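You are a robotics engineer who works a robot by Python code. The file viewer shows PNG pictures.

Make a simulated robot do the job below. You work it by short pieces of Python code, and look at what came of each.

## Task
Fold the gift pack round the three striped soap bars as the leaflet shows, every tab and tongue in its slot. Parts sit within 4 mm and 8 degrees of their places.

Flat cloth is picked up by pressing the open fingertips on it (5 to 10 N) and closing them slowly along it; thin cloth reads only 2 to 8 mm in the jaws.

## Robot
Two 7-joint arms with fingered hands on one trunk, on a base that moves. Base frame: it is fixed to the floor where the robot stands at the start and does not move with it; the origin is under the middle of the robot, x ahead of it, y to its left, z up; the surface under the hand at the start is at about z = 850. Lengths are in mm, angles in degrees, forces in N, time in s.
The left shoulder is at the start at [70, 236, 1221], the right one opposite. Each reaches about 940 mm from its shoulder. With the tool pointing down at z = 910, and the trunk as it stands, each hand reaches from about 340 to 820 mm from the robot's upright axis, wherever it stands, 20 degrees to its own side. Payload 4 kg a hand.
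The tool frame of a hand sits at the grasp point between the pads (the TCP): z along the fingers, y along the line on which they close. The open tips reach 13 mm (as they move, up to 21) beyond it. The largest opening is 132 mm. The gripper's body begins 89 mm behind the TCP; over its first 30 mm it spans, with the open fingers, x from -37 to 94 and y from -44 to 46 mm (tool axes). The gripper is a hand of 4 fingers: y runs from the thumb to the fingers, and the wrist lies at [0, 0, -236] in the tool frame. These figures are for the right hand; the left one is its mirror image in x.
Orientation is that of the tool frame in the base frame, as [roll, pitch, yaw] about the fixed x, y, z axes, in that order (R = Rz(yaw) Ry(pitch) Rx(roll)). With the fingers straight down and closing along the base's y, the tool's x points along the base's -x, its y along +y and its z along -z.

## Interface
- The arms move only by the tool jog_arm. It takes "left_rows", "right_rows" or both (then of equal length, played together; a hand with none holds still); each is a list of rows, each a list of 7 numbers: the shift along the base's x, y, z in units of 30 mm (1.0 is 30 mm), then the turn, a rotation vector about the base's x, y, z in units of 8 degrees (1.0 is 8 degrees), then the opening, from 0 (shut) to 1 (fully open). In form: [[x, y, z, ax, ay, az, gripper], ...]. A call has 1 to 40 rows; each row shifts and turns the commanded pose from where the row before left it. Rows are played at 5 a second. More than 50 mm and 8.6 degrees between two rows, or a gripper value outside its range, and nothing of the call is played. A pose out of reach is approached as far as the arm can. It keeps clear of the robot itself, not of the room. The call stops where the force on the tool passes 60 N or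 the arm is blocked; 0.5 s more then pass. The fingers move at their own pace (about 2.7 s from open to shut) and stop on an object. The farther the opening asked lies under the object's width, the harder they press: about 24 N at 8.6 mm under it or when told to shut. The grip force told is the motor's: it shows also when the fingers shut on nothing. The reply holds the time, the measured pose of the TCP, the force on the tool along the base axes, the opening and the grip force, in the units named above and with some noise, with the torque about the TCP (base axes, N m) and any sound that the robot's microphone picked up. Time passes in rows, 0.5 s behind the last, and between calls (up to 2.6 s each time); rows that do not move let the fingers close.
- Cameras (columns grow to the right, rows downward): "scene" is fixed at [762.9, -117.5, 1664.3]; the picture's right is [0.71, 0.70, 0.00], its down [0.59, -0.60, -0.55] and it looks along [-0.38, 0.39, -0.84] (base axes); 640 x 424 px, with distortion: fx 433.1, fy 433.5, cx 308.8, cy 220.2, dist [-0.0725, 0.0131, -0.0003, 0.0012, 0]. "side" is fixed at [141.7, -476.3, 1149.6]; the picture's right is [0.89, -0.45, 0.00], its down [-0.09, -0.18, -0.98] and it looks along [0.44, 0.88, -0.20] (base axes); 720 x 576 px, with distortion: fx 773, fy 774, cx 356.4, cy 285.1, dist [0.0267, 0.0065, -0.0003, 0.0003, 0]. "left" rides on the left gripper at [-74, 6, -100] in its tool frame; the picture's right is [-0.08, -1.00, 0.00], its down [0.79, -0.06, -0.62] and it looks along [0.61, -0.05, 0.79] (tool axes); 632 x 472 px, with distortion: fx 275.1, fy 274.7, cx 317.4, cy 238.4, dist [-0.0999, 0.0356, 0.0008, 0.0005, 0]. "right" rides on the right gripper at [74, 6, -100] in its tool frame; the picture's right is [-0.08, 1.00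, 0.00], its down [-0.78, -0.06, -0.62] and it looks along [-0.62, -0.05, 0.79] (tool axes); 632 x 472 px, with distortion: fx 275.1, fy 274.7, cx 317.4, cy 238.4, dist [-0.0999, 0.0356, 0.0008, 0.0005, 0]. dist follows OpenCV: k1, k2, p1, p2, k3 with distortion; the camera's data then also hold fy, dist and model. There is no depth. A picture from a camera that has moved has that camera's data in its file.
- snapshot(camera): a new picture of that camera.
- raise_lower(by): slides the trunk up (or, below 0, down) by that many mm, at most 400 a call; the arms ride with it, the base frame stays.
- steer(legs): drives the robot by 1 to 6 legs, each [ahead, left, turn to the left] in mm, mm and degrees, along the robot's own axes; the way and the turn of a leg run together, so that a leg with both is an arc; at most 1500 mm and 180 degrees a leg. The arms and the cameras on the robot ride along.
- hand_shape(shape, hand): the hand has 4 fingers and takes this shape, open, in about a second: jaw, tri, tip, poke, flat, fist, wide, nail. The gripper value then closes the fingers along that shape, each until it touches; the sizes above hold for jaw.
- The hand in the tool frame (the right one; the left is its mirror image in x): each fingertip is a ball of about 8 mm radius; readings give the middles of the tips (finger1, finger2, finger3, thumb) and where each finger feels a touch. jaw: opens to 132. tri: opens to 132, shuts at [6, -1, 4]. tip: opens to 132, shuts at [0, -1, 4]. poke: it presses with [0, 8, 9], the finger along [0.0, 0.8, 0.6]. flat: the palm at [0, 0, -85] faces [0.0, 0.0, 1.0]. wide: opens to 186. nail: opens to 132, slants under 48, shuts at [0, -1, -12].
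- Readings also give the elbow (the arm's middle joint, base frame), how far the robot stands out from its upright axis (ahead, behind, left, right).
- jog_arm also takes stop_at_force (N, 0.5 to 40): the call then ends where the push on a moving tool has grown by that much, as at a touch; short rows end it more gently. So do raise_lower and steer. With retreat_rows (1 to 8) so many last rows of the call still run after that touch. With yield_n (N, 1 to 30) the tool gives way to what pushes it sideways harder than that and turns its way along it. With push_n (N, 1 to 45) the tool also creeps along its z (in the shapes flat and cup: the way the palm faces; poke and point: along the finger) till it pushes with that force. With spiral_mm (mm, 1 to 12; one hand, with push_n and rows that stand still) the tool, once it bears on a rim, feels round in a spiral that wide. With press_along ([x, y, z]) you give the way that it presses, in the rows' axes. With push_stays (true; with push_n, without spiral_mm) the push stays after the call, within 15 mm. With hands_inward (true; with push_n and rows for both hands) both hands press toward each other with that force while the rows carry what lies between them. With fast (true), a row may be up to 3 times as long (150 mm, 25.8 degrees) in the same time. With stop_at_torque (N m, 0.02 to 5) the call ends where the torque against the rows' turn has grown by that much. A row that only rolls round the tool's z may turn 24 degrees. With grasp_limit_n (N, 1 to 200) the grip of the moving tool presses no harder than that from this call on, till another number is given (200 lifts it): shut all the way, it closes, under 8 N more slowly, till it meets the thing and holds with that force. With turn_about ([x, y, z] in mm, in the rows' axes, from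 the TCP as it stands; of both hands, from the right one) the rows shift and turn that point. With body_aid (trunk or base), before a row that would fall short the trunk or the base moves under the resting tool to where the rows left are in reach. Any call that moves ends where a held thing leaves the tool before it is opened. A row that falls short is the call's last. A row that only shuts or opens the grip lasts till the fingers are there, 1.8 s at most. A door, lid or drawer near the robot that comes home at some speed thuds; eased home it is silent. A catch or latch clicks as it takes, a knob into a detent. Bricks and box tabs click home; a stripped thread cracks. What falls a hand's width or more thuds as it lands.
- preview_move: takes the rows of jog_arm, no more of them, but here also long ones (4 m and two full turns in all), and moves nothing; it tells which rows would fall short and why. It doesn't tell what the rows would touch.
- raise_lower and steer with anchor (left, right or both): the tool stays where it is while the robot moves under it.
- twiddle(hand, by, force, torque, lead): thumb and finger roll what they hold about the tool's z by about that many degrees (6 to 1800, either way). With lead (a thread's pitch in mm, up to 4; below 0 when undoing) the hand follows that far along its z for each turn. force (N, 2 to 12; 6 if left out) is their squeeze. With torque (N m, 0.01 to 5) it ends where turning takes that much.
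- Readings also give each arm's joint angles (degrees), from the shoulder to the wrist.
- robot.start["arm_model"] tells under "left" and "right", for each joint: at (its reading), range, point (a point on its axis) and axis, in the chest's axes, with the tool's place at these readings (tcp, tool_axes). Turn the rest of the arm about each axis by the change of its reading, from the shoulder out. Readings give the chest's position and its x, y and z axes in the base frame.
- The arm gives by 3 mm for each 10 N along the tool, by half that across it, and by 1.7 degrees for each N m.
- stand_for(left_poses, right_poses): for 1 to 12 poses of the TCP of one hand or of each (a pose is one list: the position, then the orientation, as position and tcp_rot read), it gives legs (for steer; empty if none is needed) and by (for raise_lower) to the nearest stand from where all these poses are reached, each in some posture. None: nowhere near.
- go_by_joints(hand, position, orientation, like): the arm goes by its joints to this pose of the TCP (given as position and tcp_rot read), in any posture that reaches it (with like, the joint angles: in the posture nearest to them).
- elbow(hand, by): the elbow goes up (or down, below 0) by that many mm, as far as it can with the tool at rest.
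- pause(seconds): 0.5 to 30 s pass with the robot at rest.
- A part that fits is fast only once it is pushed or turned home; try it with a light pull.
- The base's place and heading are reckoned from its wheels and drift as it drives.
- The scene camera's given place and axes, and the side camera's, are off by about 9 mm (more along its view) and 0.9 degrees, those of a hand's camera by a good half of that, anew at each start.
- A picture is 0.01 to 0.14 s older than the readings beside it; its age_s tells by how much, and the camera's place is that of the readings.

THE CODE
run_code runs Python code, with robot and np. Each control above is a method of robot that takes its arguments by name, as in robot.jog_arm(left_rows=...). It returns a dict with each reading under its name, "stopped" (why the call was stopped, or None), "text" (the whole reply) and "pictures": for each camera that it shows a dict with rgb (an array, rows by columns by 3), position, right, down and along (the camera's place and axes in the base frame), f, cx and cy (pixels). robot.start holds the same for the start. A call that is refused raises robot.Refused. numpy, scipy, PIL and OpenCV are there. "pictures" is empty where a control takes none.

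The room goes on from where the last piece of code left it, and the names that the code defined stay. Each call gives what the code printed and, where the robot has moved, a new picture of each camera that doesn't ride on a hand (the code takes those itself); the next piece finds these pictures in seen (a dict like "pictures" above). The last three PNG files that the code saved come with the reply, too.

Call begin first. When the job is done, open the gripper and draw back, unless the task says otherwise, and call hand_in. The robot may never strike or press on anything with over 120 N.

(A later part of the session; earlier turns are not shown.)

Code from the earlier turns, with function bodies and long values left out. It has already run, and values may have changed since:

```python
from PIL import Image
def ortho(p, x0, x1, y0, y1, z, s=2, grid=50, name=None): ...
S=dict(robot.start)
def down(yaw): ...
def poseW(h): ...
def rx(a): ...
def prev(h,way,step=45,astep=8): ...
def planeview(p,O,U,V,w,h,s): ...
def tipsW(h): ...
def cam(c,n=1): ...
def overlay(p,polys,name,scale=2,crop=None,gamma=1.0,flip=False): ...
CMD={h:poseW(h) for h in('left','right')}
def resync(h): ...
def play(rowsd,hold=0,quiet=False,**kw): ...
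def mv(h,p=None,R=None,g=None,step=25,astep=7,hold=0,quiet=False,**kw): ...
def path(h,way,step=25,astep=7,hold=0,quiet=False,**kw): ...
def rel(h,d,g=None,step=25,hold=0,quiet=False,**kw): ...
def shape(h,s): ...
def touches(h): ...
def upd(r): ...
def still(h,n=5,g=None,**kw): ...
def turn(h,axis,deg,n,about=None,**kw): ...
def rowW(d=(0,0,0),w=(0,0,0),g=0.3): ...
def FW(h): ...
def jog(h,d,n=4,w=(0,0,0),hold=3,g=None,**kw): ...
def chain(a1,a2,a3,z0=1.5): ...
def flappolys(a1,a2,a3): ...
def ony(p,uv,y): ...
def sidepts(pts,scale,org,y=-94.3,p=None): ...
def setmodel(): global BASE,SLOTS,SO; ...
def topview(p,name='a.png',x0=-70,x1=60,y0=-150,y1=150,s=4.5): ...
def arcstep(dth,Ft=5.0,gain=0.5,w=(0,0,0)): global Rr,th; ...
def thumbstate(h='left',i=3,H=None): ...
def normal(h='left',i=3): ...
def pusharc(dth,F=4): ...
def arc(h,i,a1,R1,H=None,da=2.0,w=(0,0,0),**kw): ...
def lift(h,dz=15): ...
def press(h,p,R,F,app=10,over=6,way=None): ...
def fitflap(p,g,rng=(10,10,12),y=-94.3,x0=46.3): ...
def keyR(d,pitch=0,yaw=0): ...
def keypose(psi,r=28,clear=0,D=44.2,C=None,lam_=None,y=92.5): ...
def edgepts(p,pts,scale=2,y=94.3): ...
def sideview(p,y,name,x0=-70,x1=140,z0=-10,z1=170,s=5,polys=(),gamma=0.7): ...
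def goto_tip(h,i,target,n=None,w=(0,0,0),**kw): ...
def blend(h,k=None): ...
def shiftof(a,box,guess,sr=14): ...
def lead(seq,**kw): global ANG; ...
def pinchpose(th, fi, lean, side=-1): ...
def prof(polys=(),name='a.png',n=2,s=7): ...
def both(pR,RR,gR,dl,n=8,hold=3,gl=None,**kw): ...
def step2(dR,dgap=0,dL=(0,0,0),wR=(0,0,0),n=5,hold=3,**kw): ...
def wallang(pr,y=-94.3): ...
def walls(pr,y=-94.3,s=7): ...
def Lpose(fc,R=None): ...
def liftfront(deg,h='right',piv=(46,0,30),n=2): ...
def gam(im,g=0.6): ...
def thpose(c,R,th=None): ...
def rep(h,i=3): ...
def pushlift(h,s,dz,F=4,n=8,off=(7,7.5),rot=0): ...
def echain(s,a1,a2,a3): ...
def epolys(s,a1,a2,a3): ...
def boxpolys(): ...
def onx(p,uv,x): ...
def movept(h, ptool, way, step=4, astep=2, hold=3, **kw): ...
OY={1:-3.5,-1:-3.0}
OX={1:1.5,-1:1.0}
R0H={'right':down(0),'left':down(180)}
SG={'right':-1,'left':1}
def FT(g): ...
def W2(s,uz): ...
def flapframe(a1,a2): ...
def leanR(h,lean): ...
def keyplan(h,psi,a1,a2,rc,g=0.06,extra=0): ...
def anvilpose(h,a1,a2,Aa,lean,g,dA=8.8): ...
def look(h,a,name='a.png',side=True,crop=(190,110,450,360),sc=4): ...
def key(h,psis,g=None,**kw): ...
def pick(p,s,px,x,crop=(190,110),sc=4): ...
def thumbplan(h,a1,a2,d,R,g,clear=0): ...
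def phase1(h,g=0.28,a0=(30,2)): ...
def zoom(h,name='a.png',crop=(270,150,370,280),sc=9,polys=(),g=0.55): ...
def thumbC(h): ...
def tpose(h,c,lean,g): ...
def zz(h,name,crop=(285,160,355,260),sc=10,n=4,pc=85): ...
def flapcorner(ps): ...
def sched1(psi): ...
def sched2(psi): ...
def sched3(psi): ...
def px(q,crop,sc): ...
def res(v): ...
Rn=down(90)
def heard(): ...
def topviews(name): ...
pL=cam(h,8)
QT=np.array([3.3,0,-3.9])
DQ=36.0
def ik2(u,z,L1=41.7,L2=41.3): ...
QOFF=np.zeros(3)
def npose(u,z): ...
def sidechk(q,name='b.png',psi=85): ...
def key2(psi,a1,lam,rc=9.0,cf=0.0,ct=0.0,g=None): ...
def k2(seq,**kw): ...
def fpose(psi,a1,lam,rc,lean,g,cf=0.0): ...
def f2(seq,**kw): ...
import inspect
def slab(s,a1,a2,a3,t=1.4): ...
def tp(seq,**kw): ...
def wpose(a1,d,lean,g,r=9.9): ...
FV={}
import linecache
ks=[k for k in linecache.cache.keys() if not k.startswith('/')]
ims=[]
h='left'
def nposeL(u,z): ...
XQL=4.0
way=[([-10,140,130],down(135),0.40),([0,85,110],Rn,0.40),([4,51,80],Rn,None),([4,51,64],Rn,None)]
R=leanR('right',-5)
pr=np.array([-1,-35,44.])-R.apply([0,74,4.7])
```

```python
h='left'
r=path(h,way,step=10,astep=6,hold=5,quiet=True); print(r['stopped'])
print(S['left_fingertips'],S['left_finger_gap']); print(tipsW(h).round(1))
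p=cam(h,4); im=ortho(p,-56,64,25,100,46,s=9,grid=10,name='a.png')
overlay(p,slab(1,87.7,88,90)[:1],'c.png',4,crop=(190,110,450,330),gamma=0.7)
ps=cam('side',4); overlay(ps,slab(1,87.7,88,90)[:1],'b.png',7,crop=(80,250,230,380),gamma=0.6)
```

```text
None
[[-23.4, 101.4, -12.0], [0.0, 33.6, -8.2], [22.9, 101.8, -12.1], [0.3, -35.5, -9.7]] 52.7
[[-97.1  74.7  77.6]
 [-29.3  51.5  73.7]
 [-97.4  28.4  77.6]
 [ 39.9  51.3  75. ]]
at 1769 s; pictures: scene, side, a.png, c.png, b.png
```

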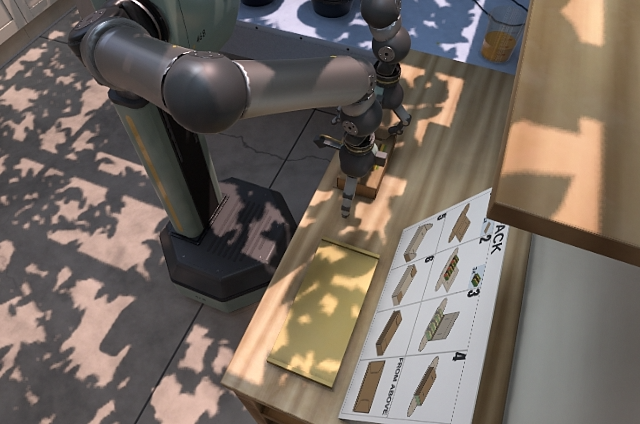

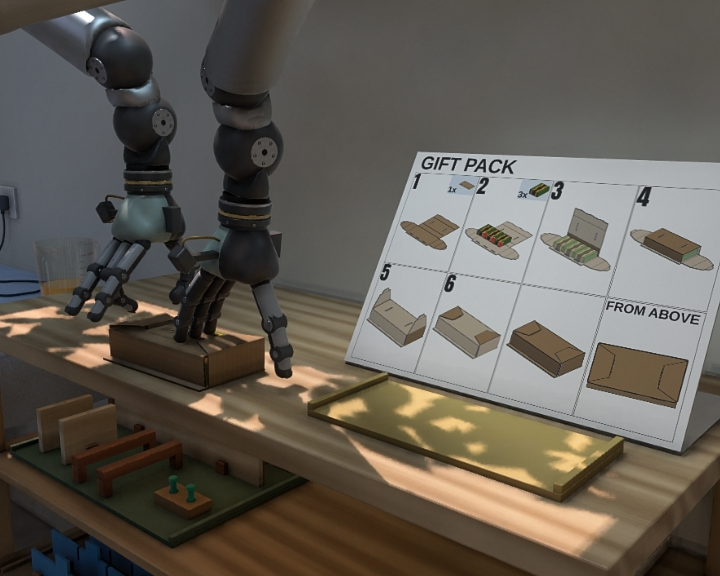

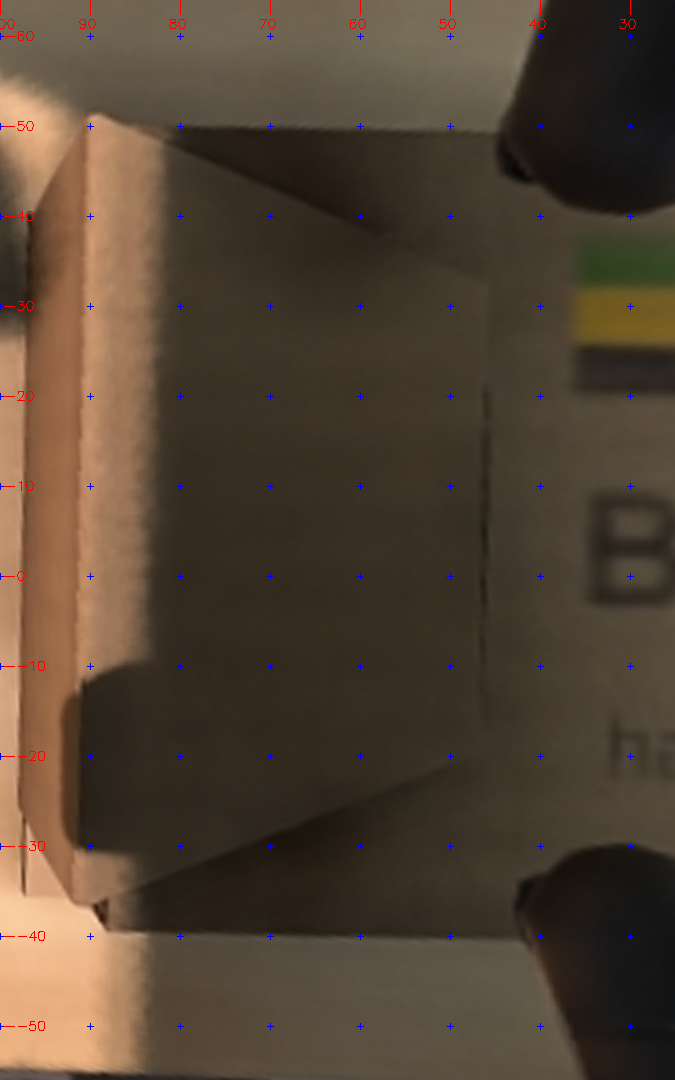

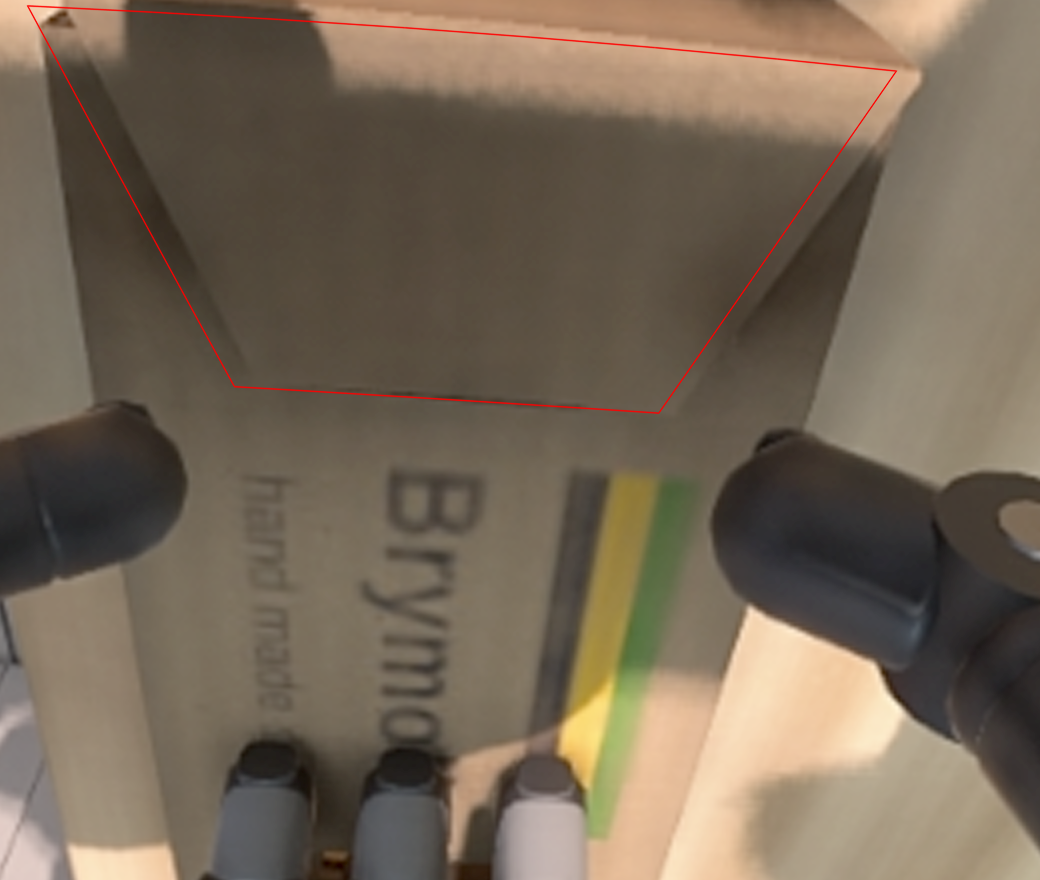

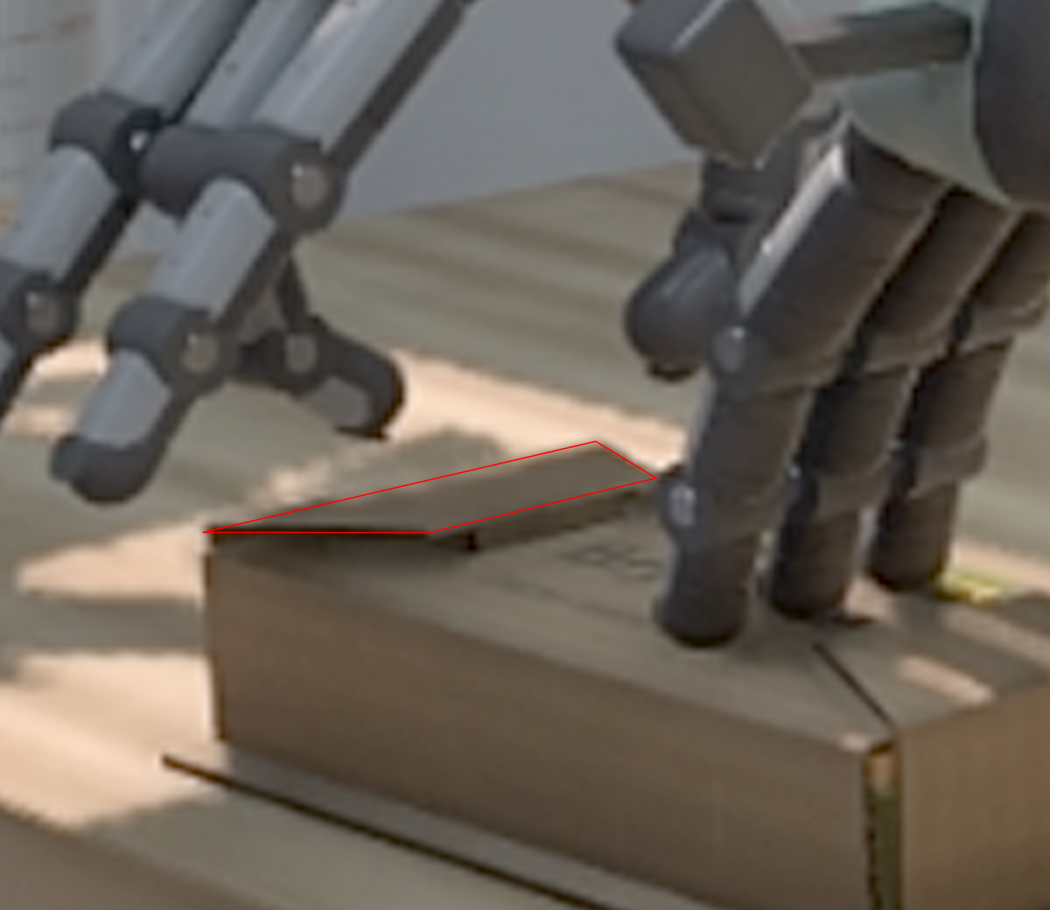

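```python
OY[1]=-8.8; OX[1]=5.0; XQL=5.3
mv(h,[5.3,51.2,54],Rn,step=3,hold=3,quiet=True)
r=rel(h,(0,0,-17),step=1.0,stop_at_force=4,quiet=True); print(poseW(h)[0].round(1),FW(h).round(1))
still(h,10,push_n=6,quiet=True); print(tipsW(h)[[1,3]].round(1),poseW(h)[0].round(1))
p=cam(h,3); overlay(p,[],'c.png',4,crop=(190,110,450,330),gamma=0.7)
still(h,8,g=0.26,push_n=6,grasp_limit_n=10,quiet=True); print(tipsW(h)[[1,3]].round(1),S['left_finger_gap'],S['left_gripper_force'])
still(h,8,push_n=2,quiet=True); print(tipsW(h)[[1,3]].round(1))
for i in range(5):
    jog(h,(0,0,1.5),n=2,hold=3,quiet=True); print(i,poseW(h)[0].round(1),FW(h).round(1),S['left_finger_gap'],S['left_gripper_force'],heard(),S['_last']['stopped'])
    if FW(h)[2]<-6 or S['_last']['stopped']: break
print(S['_last'].get('left_touch'))
p=cam(h,3); overlay(p,[],'a.png',4,crop=(190,110,450,330),gamma=0.7)
ps=cam('side',4); overlay(ps,slab(1,87.7,80,90)[:1],'b.png',7,crop=(80,250,230,380),gamma=0.6)
```

```text
[ 6.3 51.5 41.8] [-0.  -1.3  2.6]
[[-28.4  52.5  48.5]
 [ 41.8  50.9  51.5]] [ 6.4 51.4 41.7]
[[-26.8  50.4  48.4]
 [ 39.5  50.2  50.8]] 50.4 5.0
[[-26.6  53.4  49. ]
 [ 39.7  53.1  51.4]]
0 [ 5.4 49.8 42.2] [-0.1 -1.4 -0.7] 50.2 4.7 [] None
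1 [ 5.1 51.8 42.3] [-0.  -1.5 -3.5] 50.6 5.2 [] None
2 [ 5.7 51.5 40.6] [-0.3 -1.3 -4.5] 50.6 5.2 [] None
3 [ 5.4 51.8 44.4] [0.  0.2 0.3] 50.3 5.2 [] None
4 [ 4.8 51.1 46.7] [-1.4  0.8 -0.8] 50.3 5.4 [] None
[None, [-2.0, 27.9, -4.0], None, [-4.1, -28.8, -3.0]]
at 1787 s; pictures: scene, side, c.png, a.png, b.png
```

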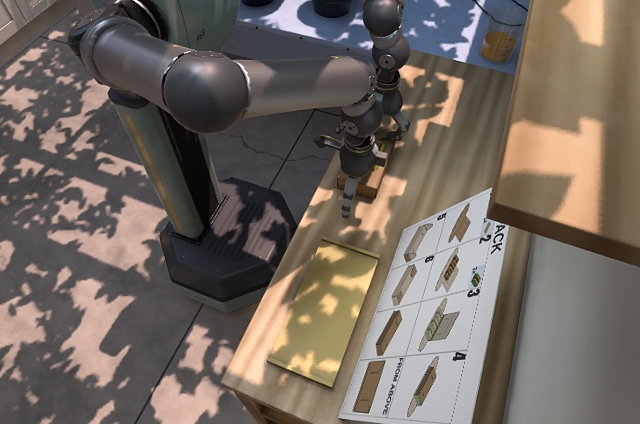

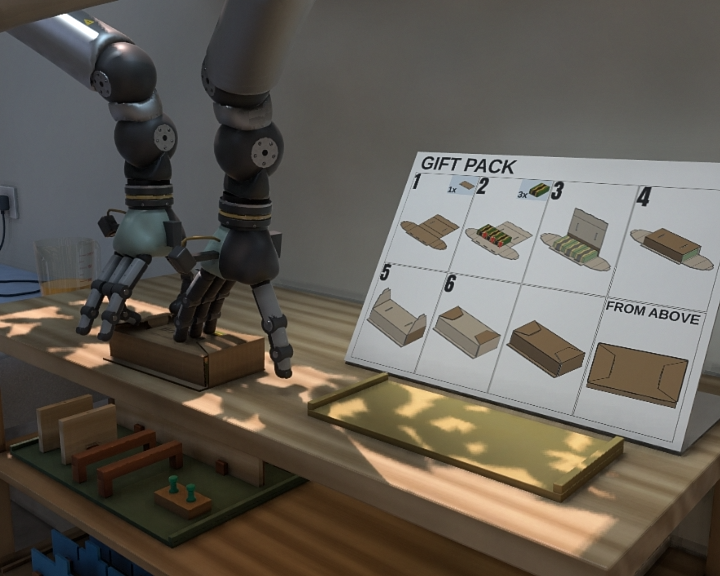

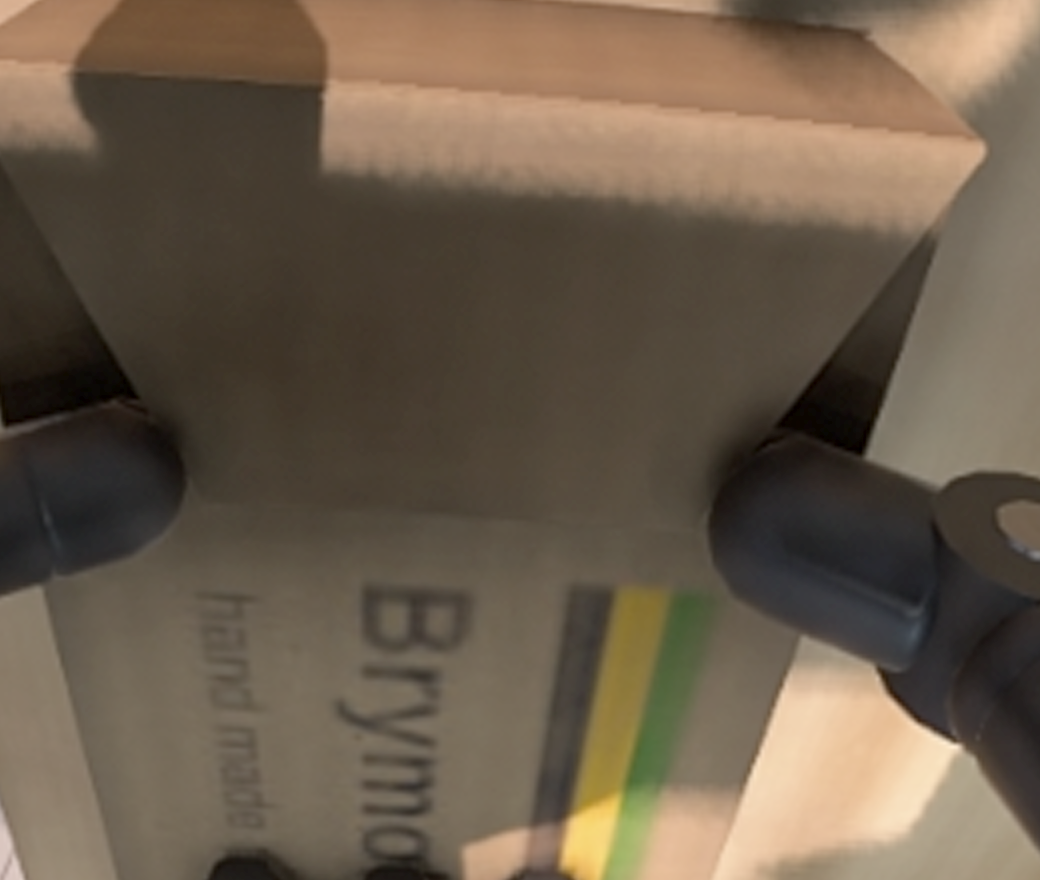

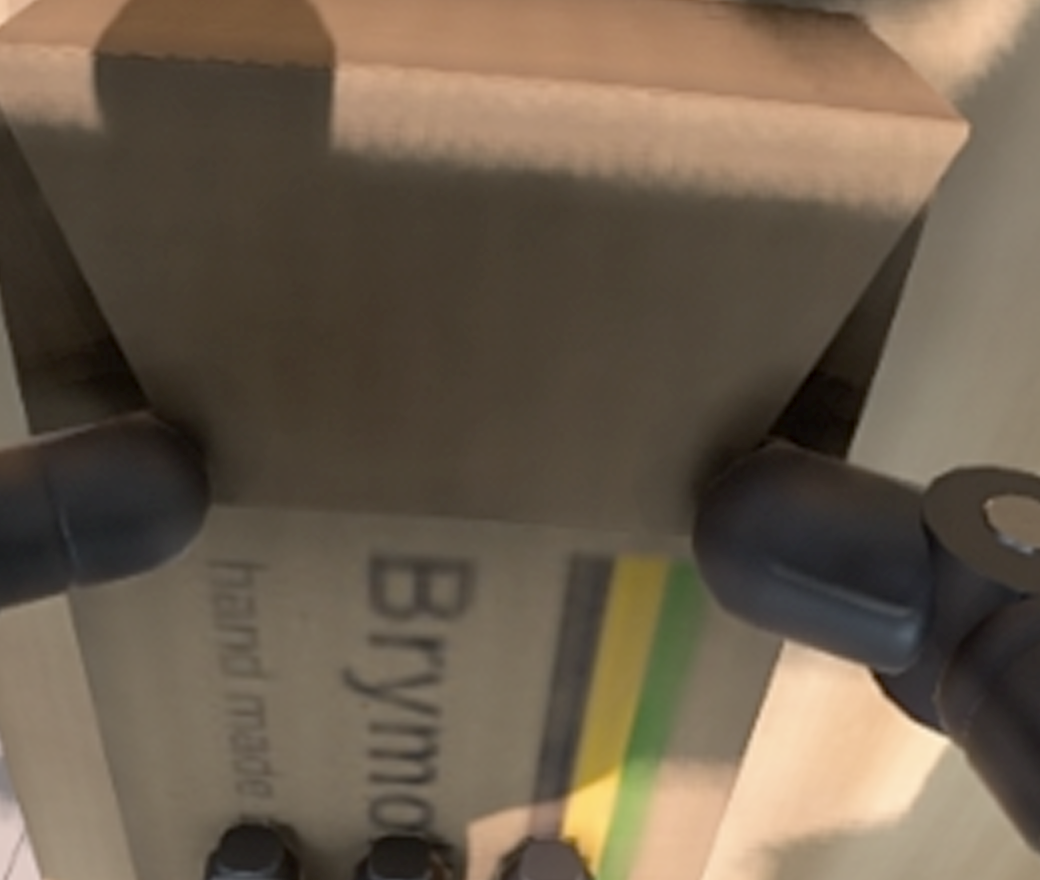

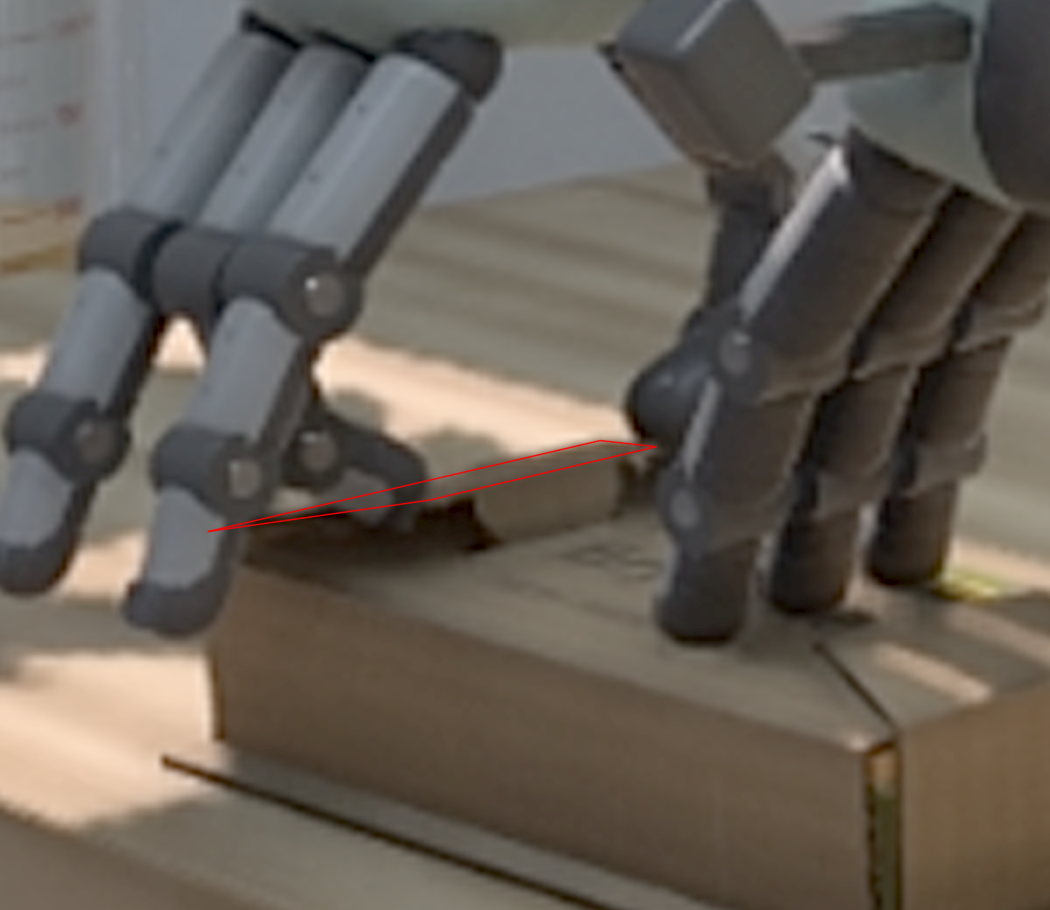

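```python
print(nposeL(57.8,51.7)[0].round(1),CMD[h][0].round(1),poseW(h)[0].round(1))
def chkL(q,name='b.png',psi=90):
    a=ik2(*q); ps=cam('side',4); overlay(ps,slab(1,a[0],a[1],psi),name,8,crop=(55,270,195,385),gamma=0.6); return ps
o1=[(58.8,56),(61,59),(72,60),(82,60),(92,60),(102,60),(110,58)]
path(h,[nposeL(*q) for q in o1[:4]],step=2,astep=2,hold=2,quiet=True); print(FW(h).round(1),S['left_finger_gap'],S['_last']['stopped'])
path(h,[nposeL(*q) for q in o1[4:]],step=2,astep=2,hold=4,quiet=True); print(FW(h).round(1),S['left_finger_gap'],S['_last']['stopped'],S['_last'].get('left_touch'))
chkL(o1[-1]); a=ik2(*o1[-1]); print(a); overlay(cam(h,3),slab(1,a[0],a[1],90),'a.png',3,crop=(160,40,480,330),gamma=0.7)
```

```text
[ 5.3 50.7 47.2] [ 5.8 53.1 47.4] [ 4.8 51.1 46.7]
[ 1.8 -0.9  0.9] 50.2 None
[ 1.2 -1.   1.9] 50.0 None [None, [-0.8, 27.0, -6.7], None, [-4.0, -29.2, -2.6]]
(np.float64(31.11380158597671), np.float64(91.0753092288446))
at 1795 s; pictures: scene, side, b.png, a.png
```

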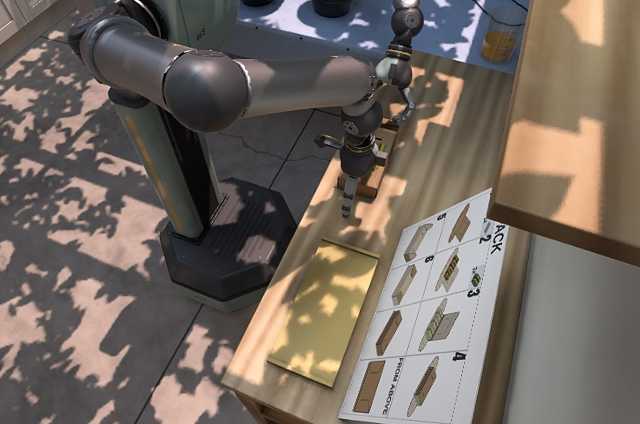

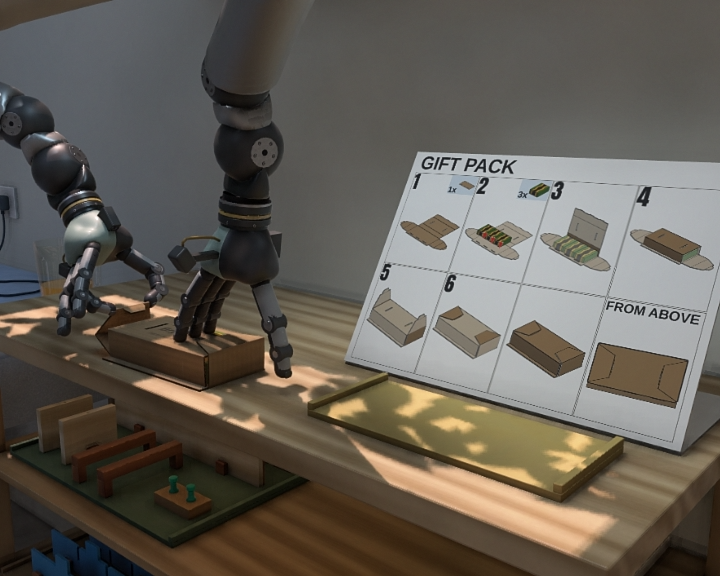

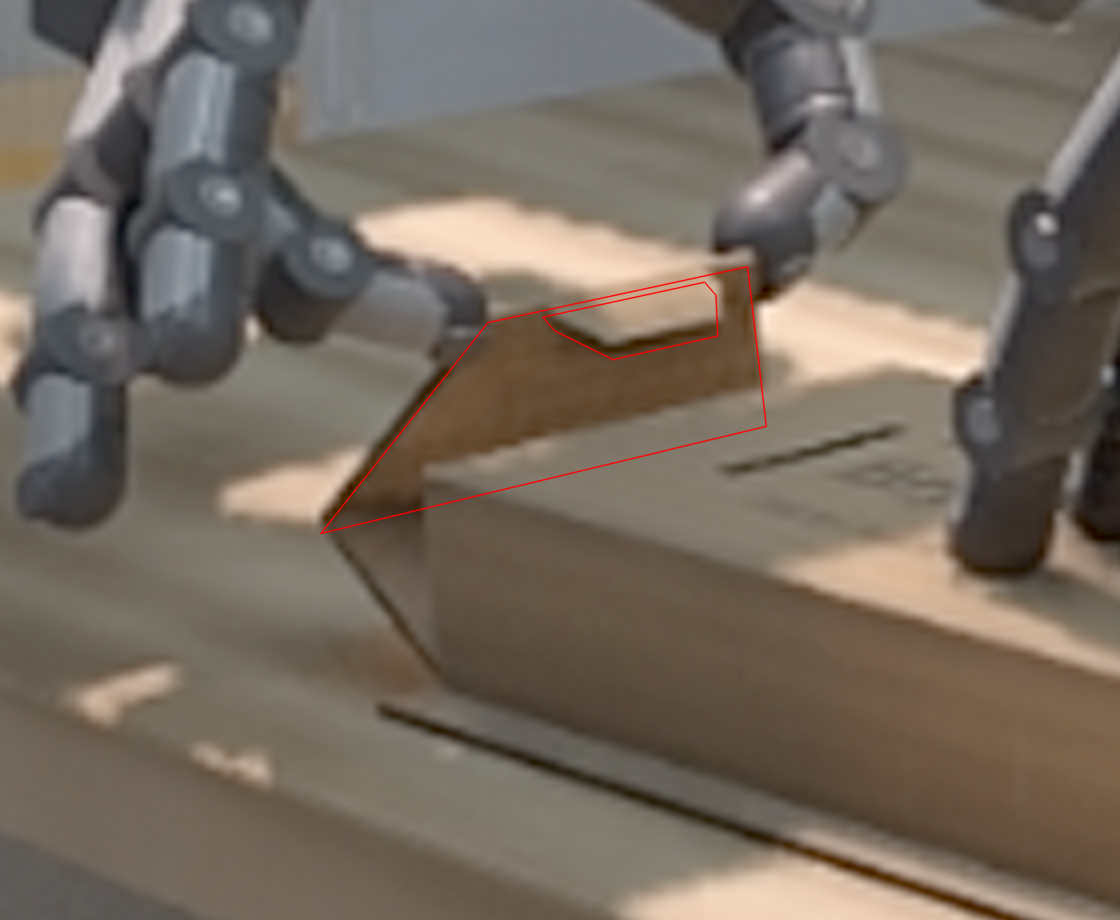

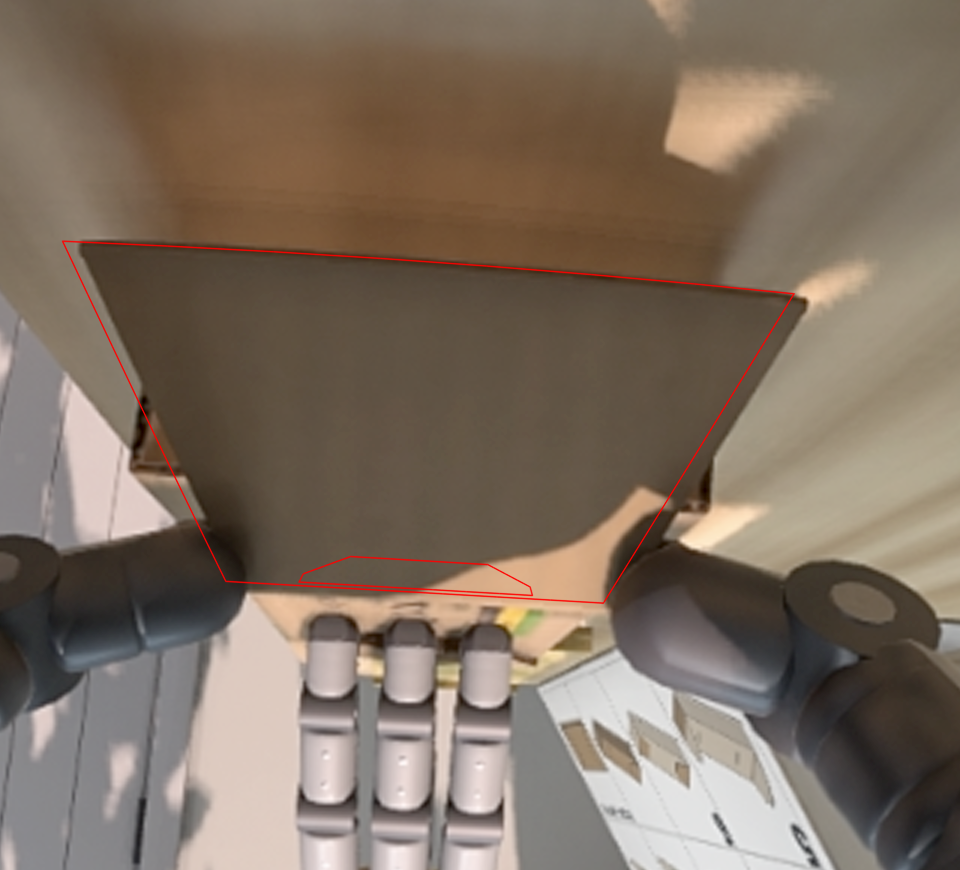

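```python
XQL=6.3; OX[1]=6.0
o2=[(111,52),(111,46),(110.5,41)]
path(h,[nposeL(*q) for q in o2],step=1.5,astep=2,hold=4,quiet=True); print(FW(h).round(1),S['left_finger_gap'],S['_last']['stopped'],S['_last'].get('left_touch'))
chkL(o2[-1]); a=ik2(*o2[-1]); print(a); overlay(cam(h,3),slab(1,a[0],a[1],90),'a.png',3,crop=(160,40,480,330),gamma=0.7)
```

```text
[ 0.6 -0.5  3.1] 50.0 None [None, [-1.0, 28.0, -6.2], None, [-4.1, -28.3, -4.1]]
(np.float64(11.075968761438718), np.float64(119.24377010310415))
at 1799 s; pictures: scene, side, b.png, a.png
```

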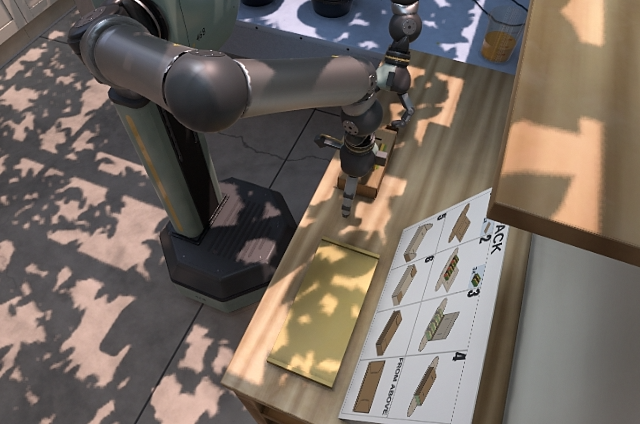

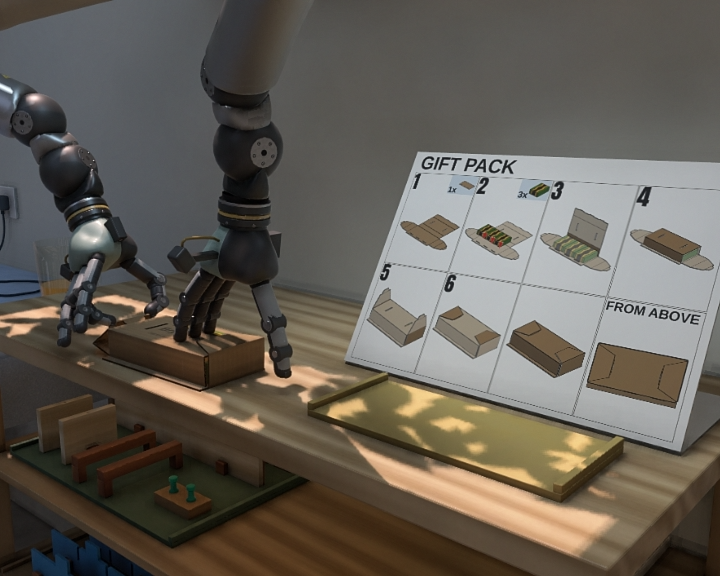

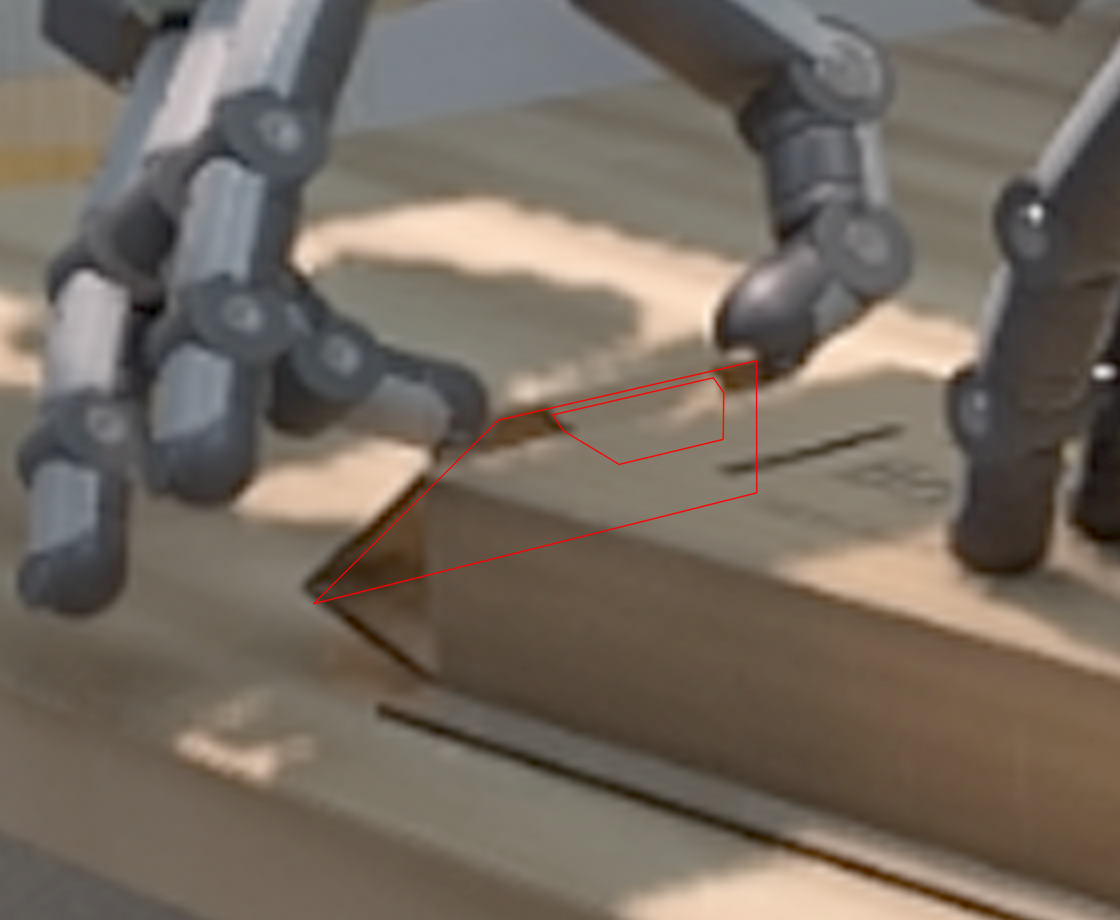

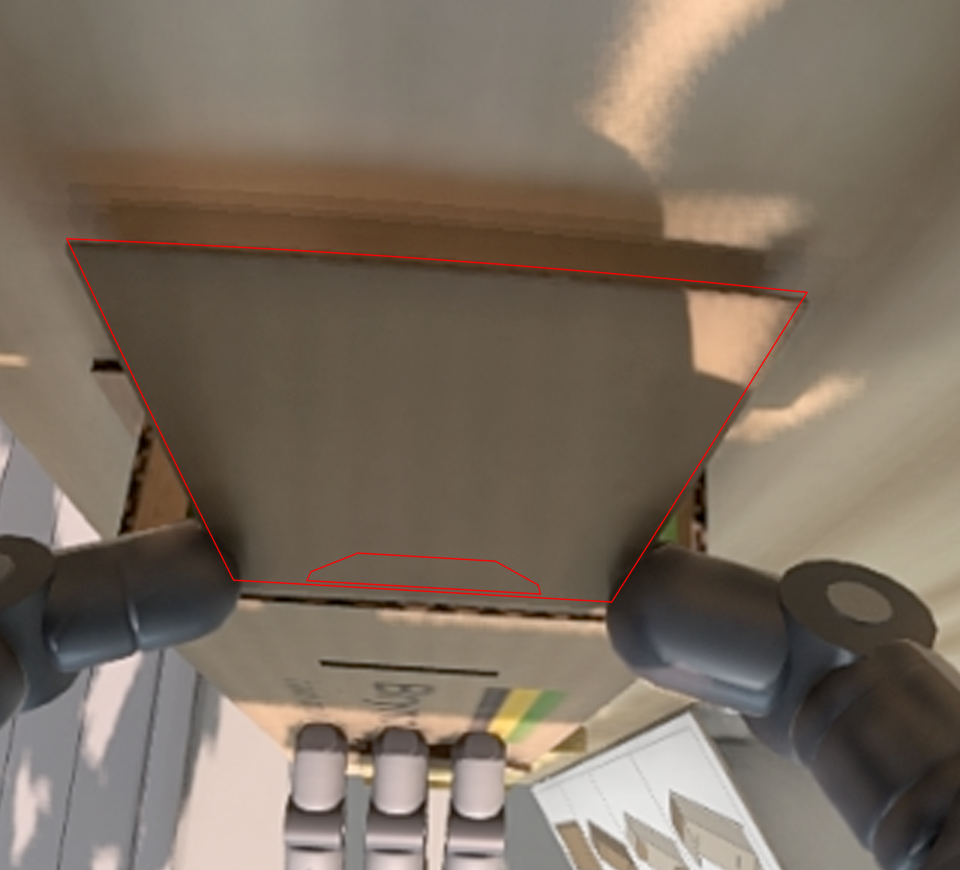

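```python
path(h,[nposeL(109.5,38)],step=1.0,astep=2,hold=4,quiet=True); print(ik2(109.5,38),FW(h).round(1),S['left_finger_gap'],S['_last']['stopped'])
chkL((109.5,38),'c.png')
o3=[(111,44),(111,52),(108,57),(100,58.5),(90,58.5)]
for q in o3: print(q,np.round(ik2(*q),1))
path(h,[nposeL(*q) for q in o3],step=1.5,astep=2,hold=4,quiet=True); print(FW(h).round(1),S['left_finger_gap'],S['_last']['stopped'],S['_last'].get('left_touch'))
chkL(o3[-1]); a=ik2(*o3[-1]); overlay(cam(h,3),slab(1,a[0],a[1],90),'a.png',3,crop=(160,40,480,330),gamma=0.7)
```

```text
(np.float64(8.519226552023873), np.float64(124.24101408097631)) [-0.5 -0.4  2.6] 50.0 None
(111, 44) [ 14.2 114.4]
(111, 52) [ 23.4 101.4]
(108, 57) [31.5 93.8]
(100, 58.5) [40.1 93. ]
(90, 58.5) [50.3 92.6]
[ 1.   0.7 -0.4] 50.2 None [None, [-1.2, 27.3, -6.5], None, [-3.9, -28.7, -3.8]]
at 1808 s; pictures: scene, side, c.png, b.png, a.png
```

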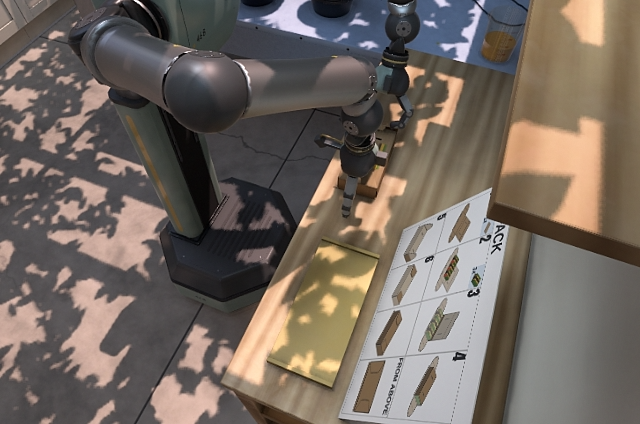

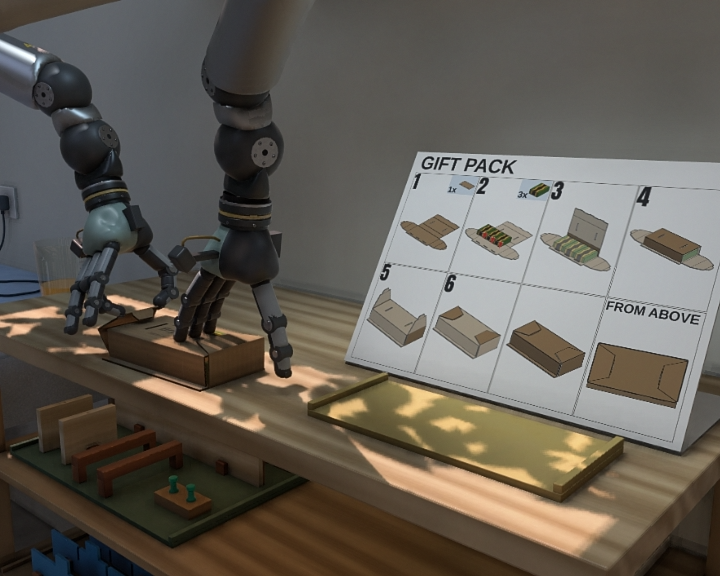

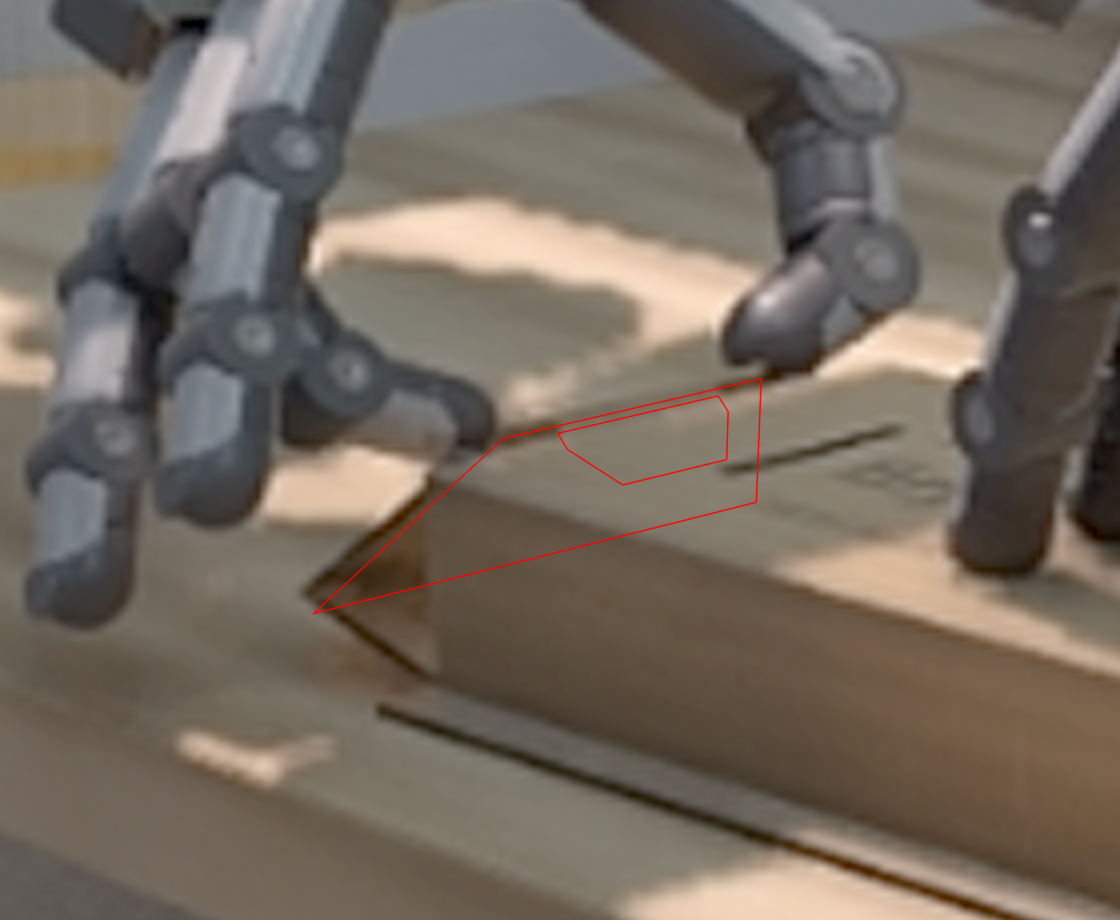

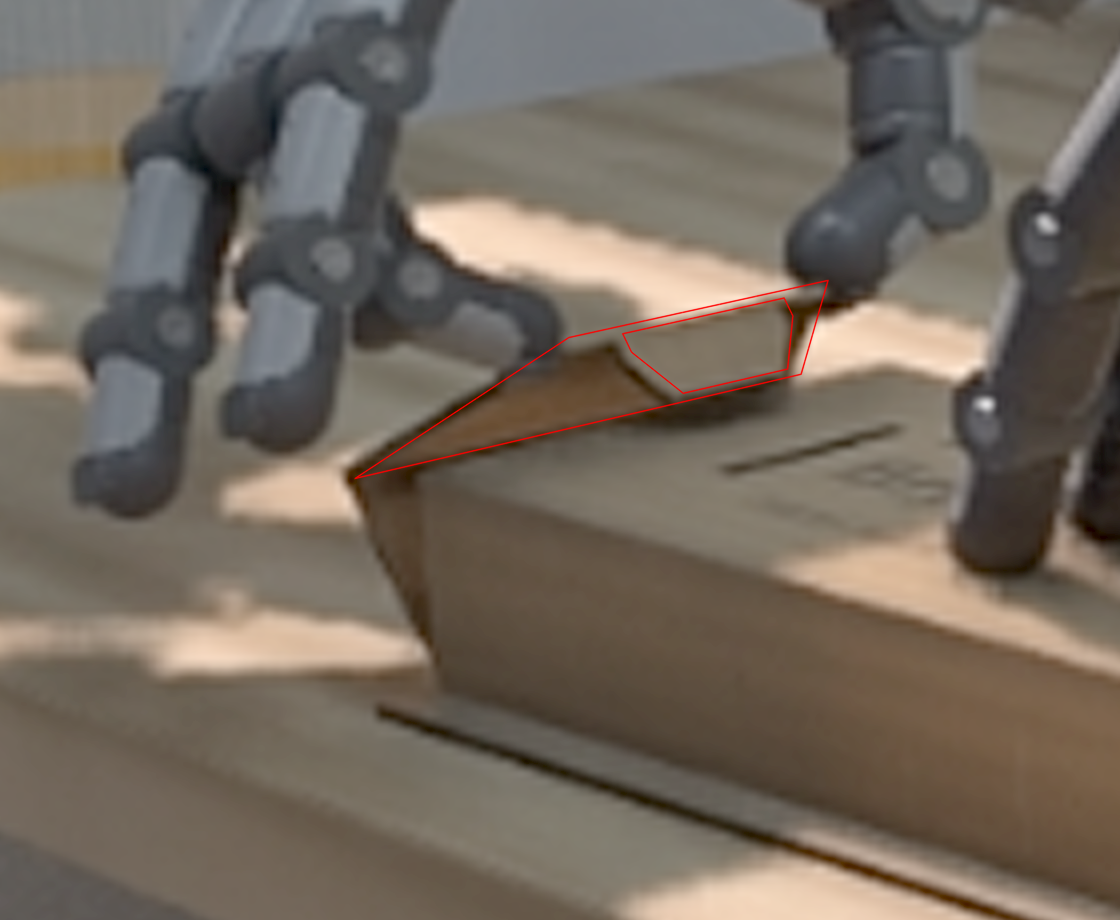

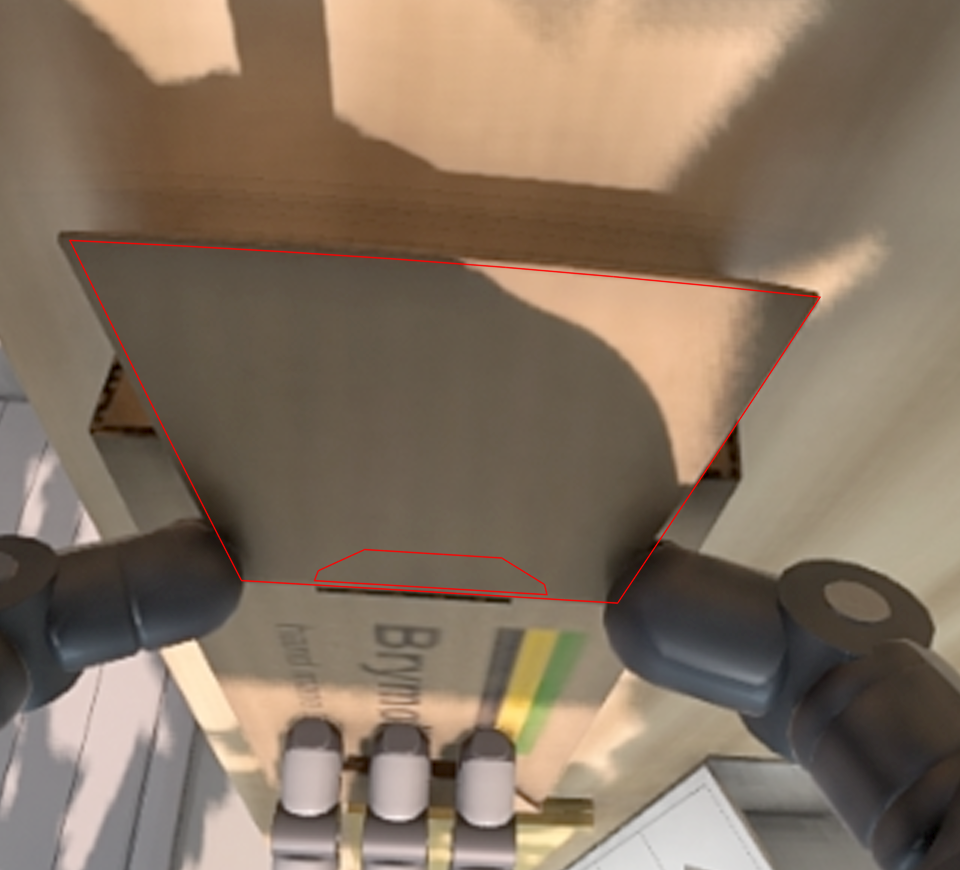

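```python
o4=[(80,58.5),(70,58),(62,57.5),(58.5,57)]
path(h,[nposeL(*q) for q in o4],step=1.5,astep=2,hold=4,quiet=True); print(ik2(*o4[-1]),FW(h).round(1),S['left_finger_gap'],S['_last']['stopped'],S['_last'].get('left_touch'))
ps=chkL(o4[-1]); a=ik2(*o4[-1]); overlay(cam(h,3),slab(1,a[0],a[1],90),'a.png',3,crop=(160,40,480,330),gamma=0.7)
overlay(ps,[],'c.png',14,crop=(120,295,190,345),gamma=0.55)
```

```text
(np.float64(88.45974305351002), np.float64(71.9978017164101)) [0.3 1.2 0.1] 33.4 stopped in row 14 (left hand): the held thing left the tool; the commanded pose is now the measured one None
at 1811 s; pictures: scene, side, b.png, a.png, c.png
```

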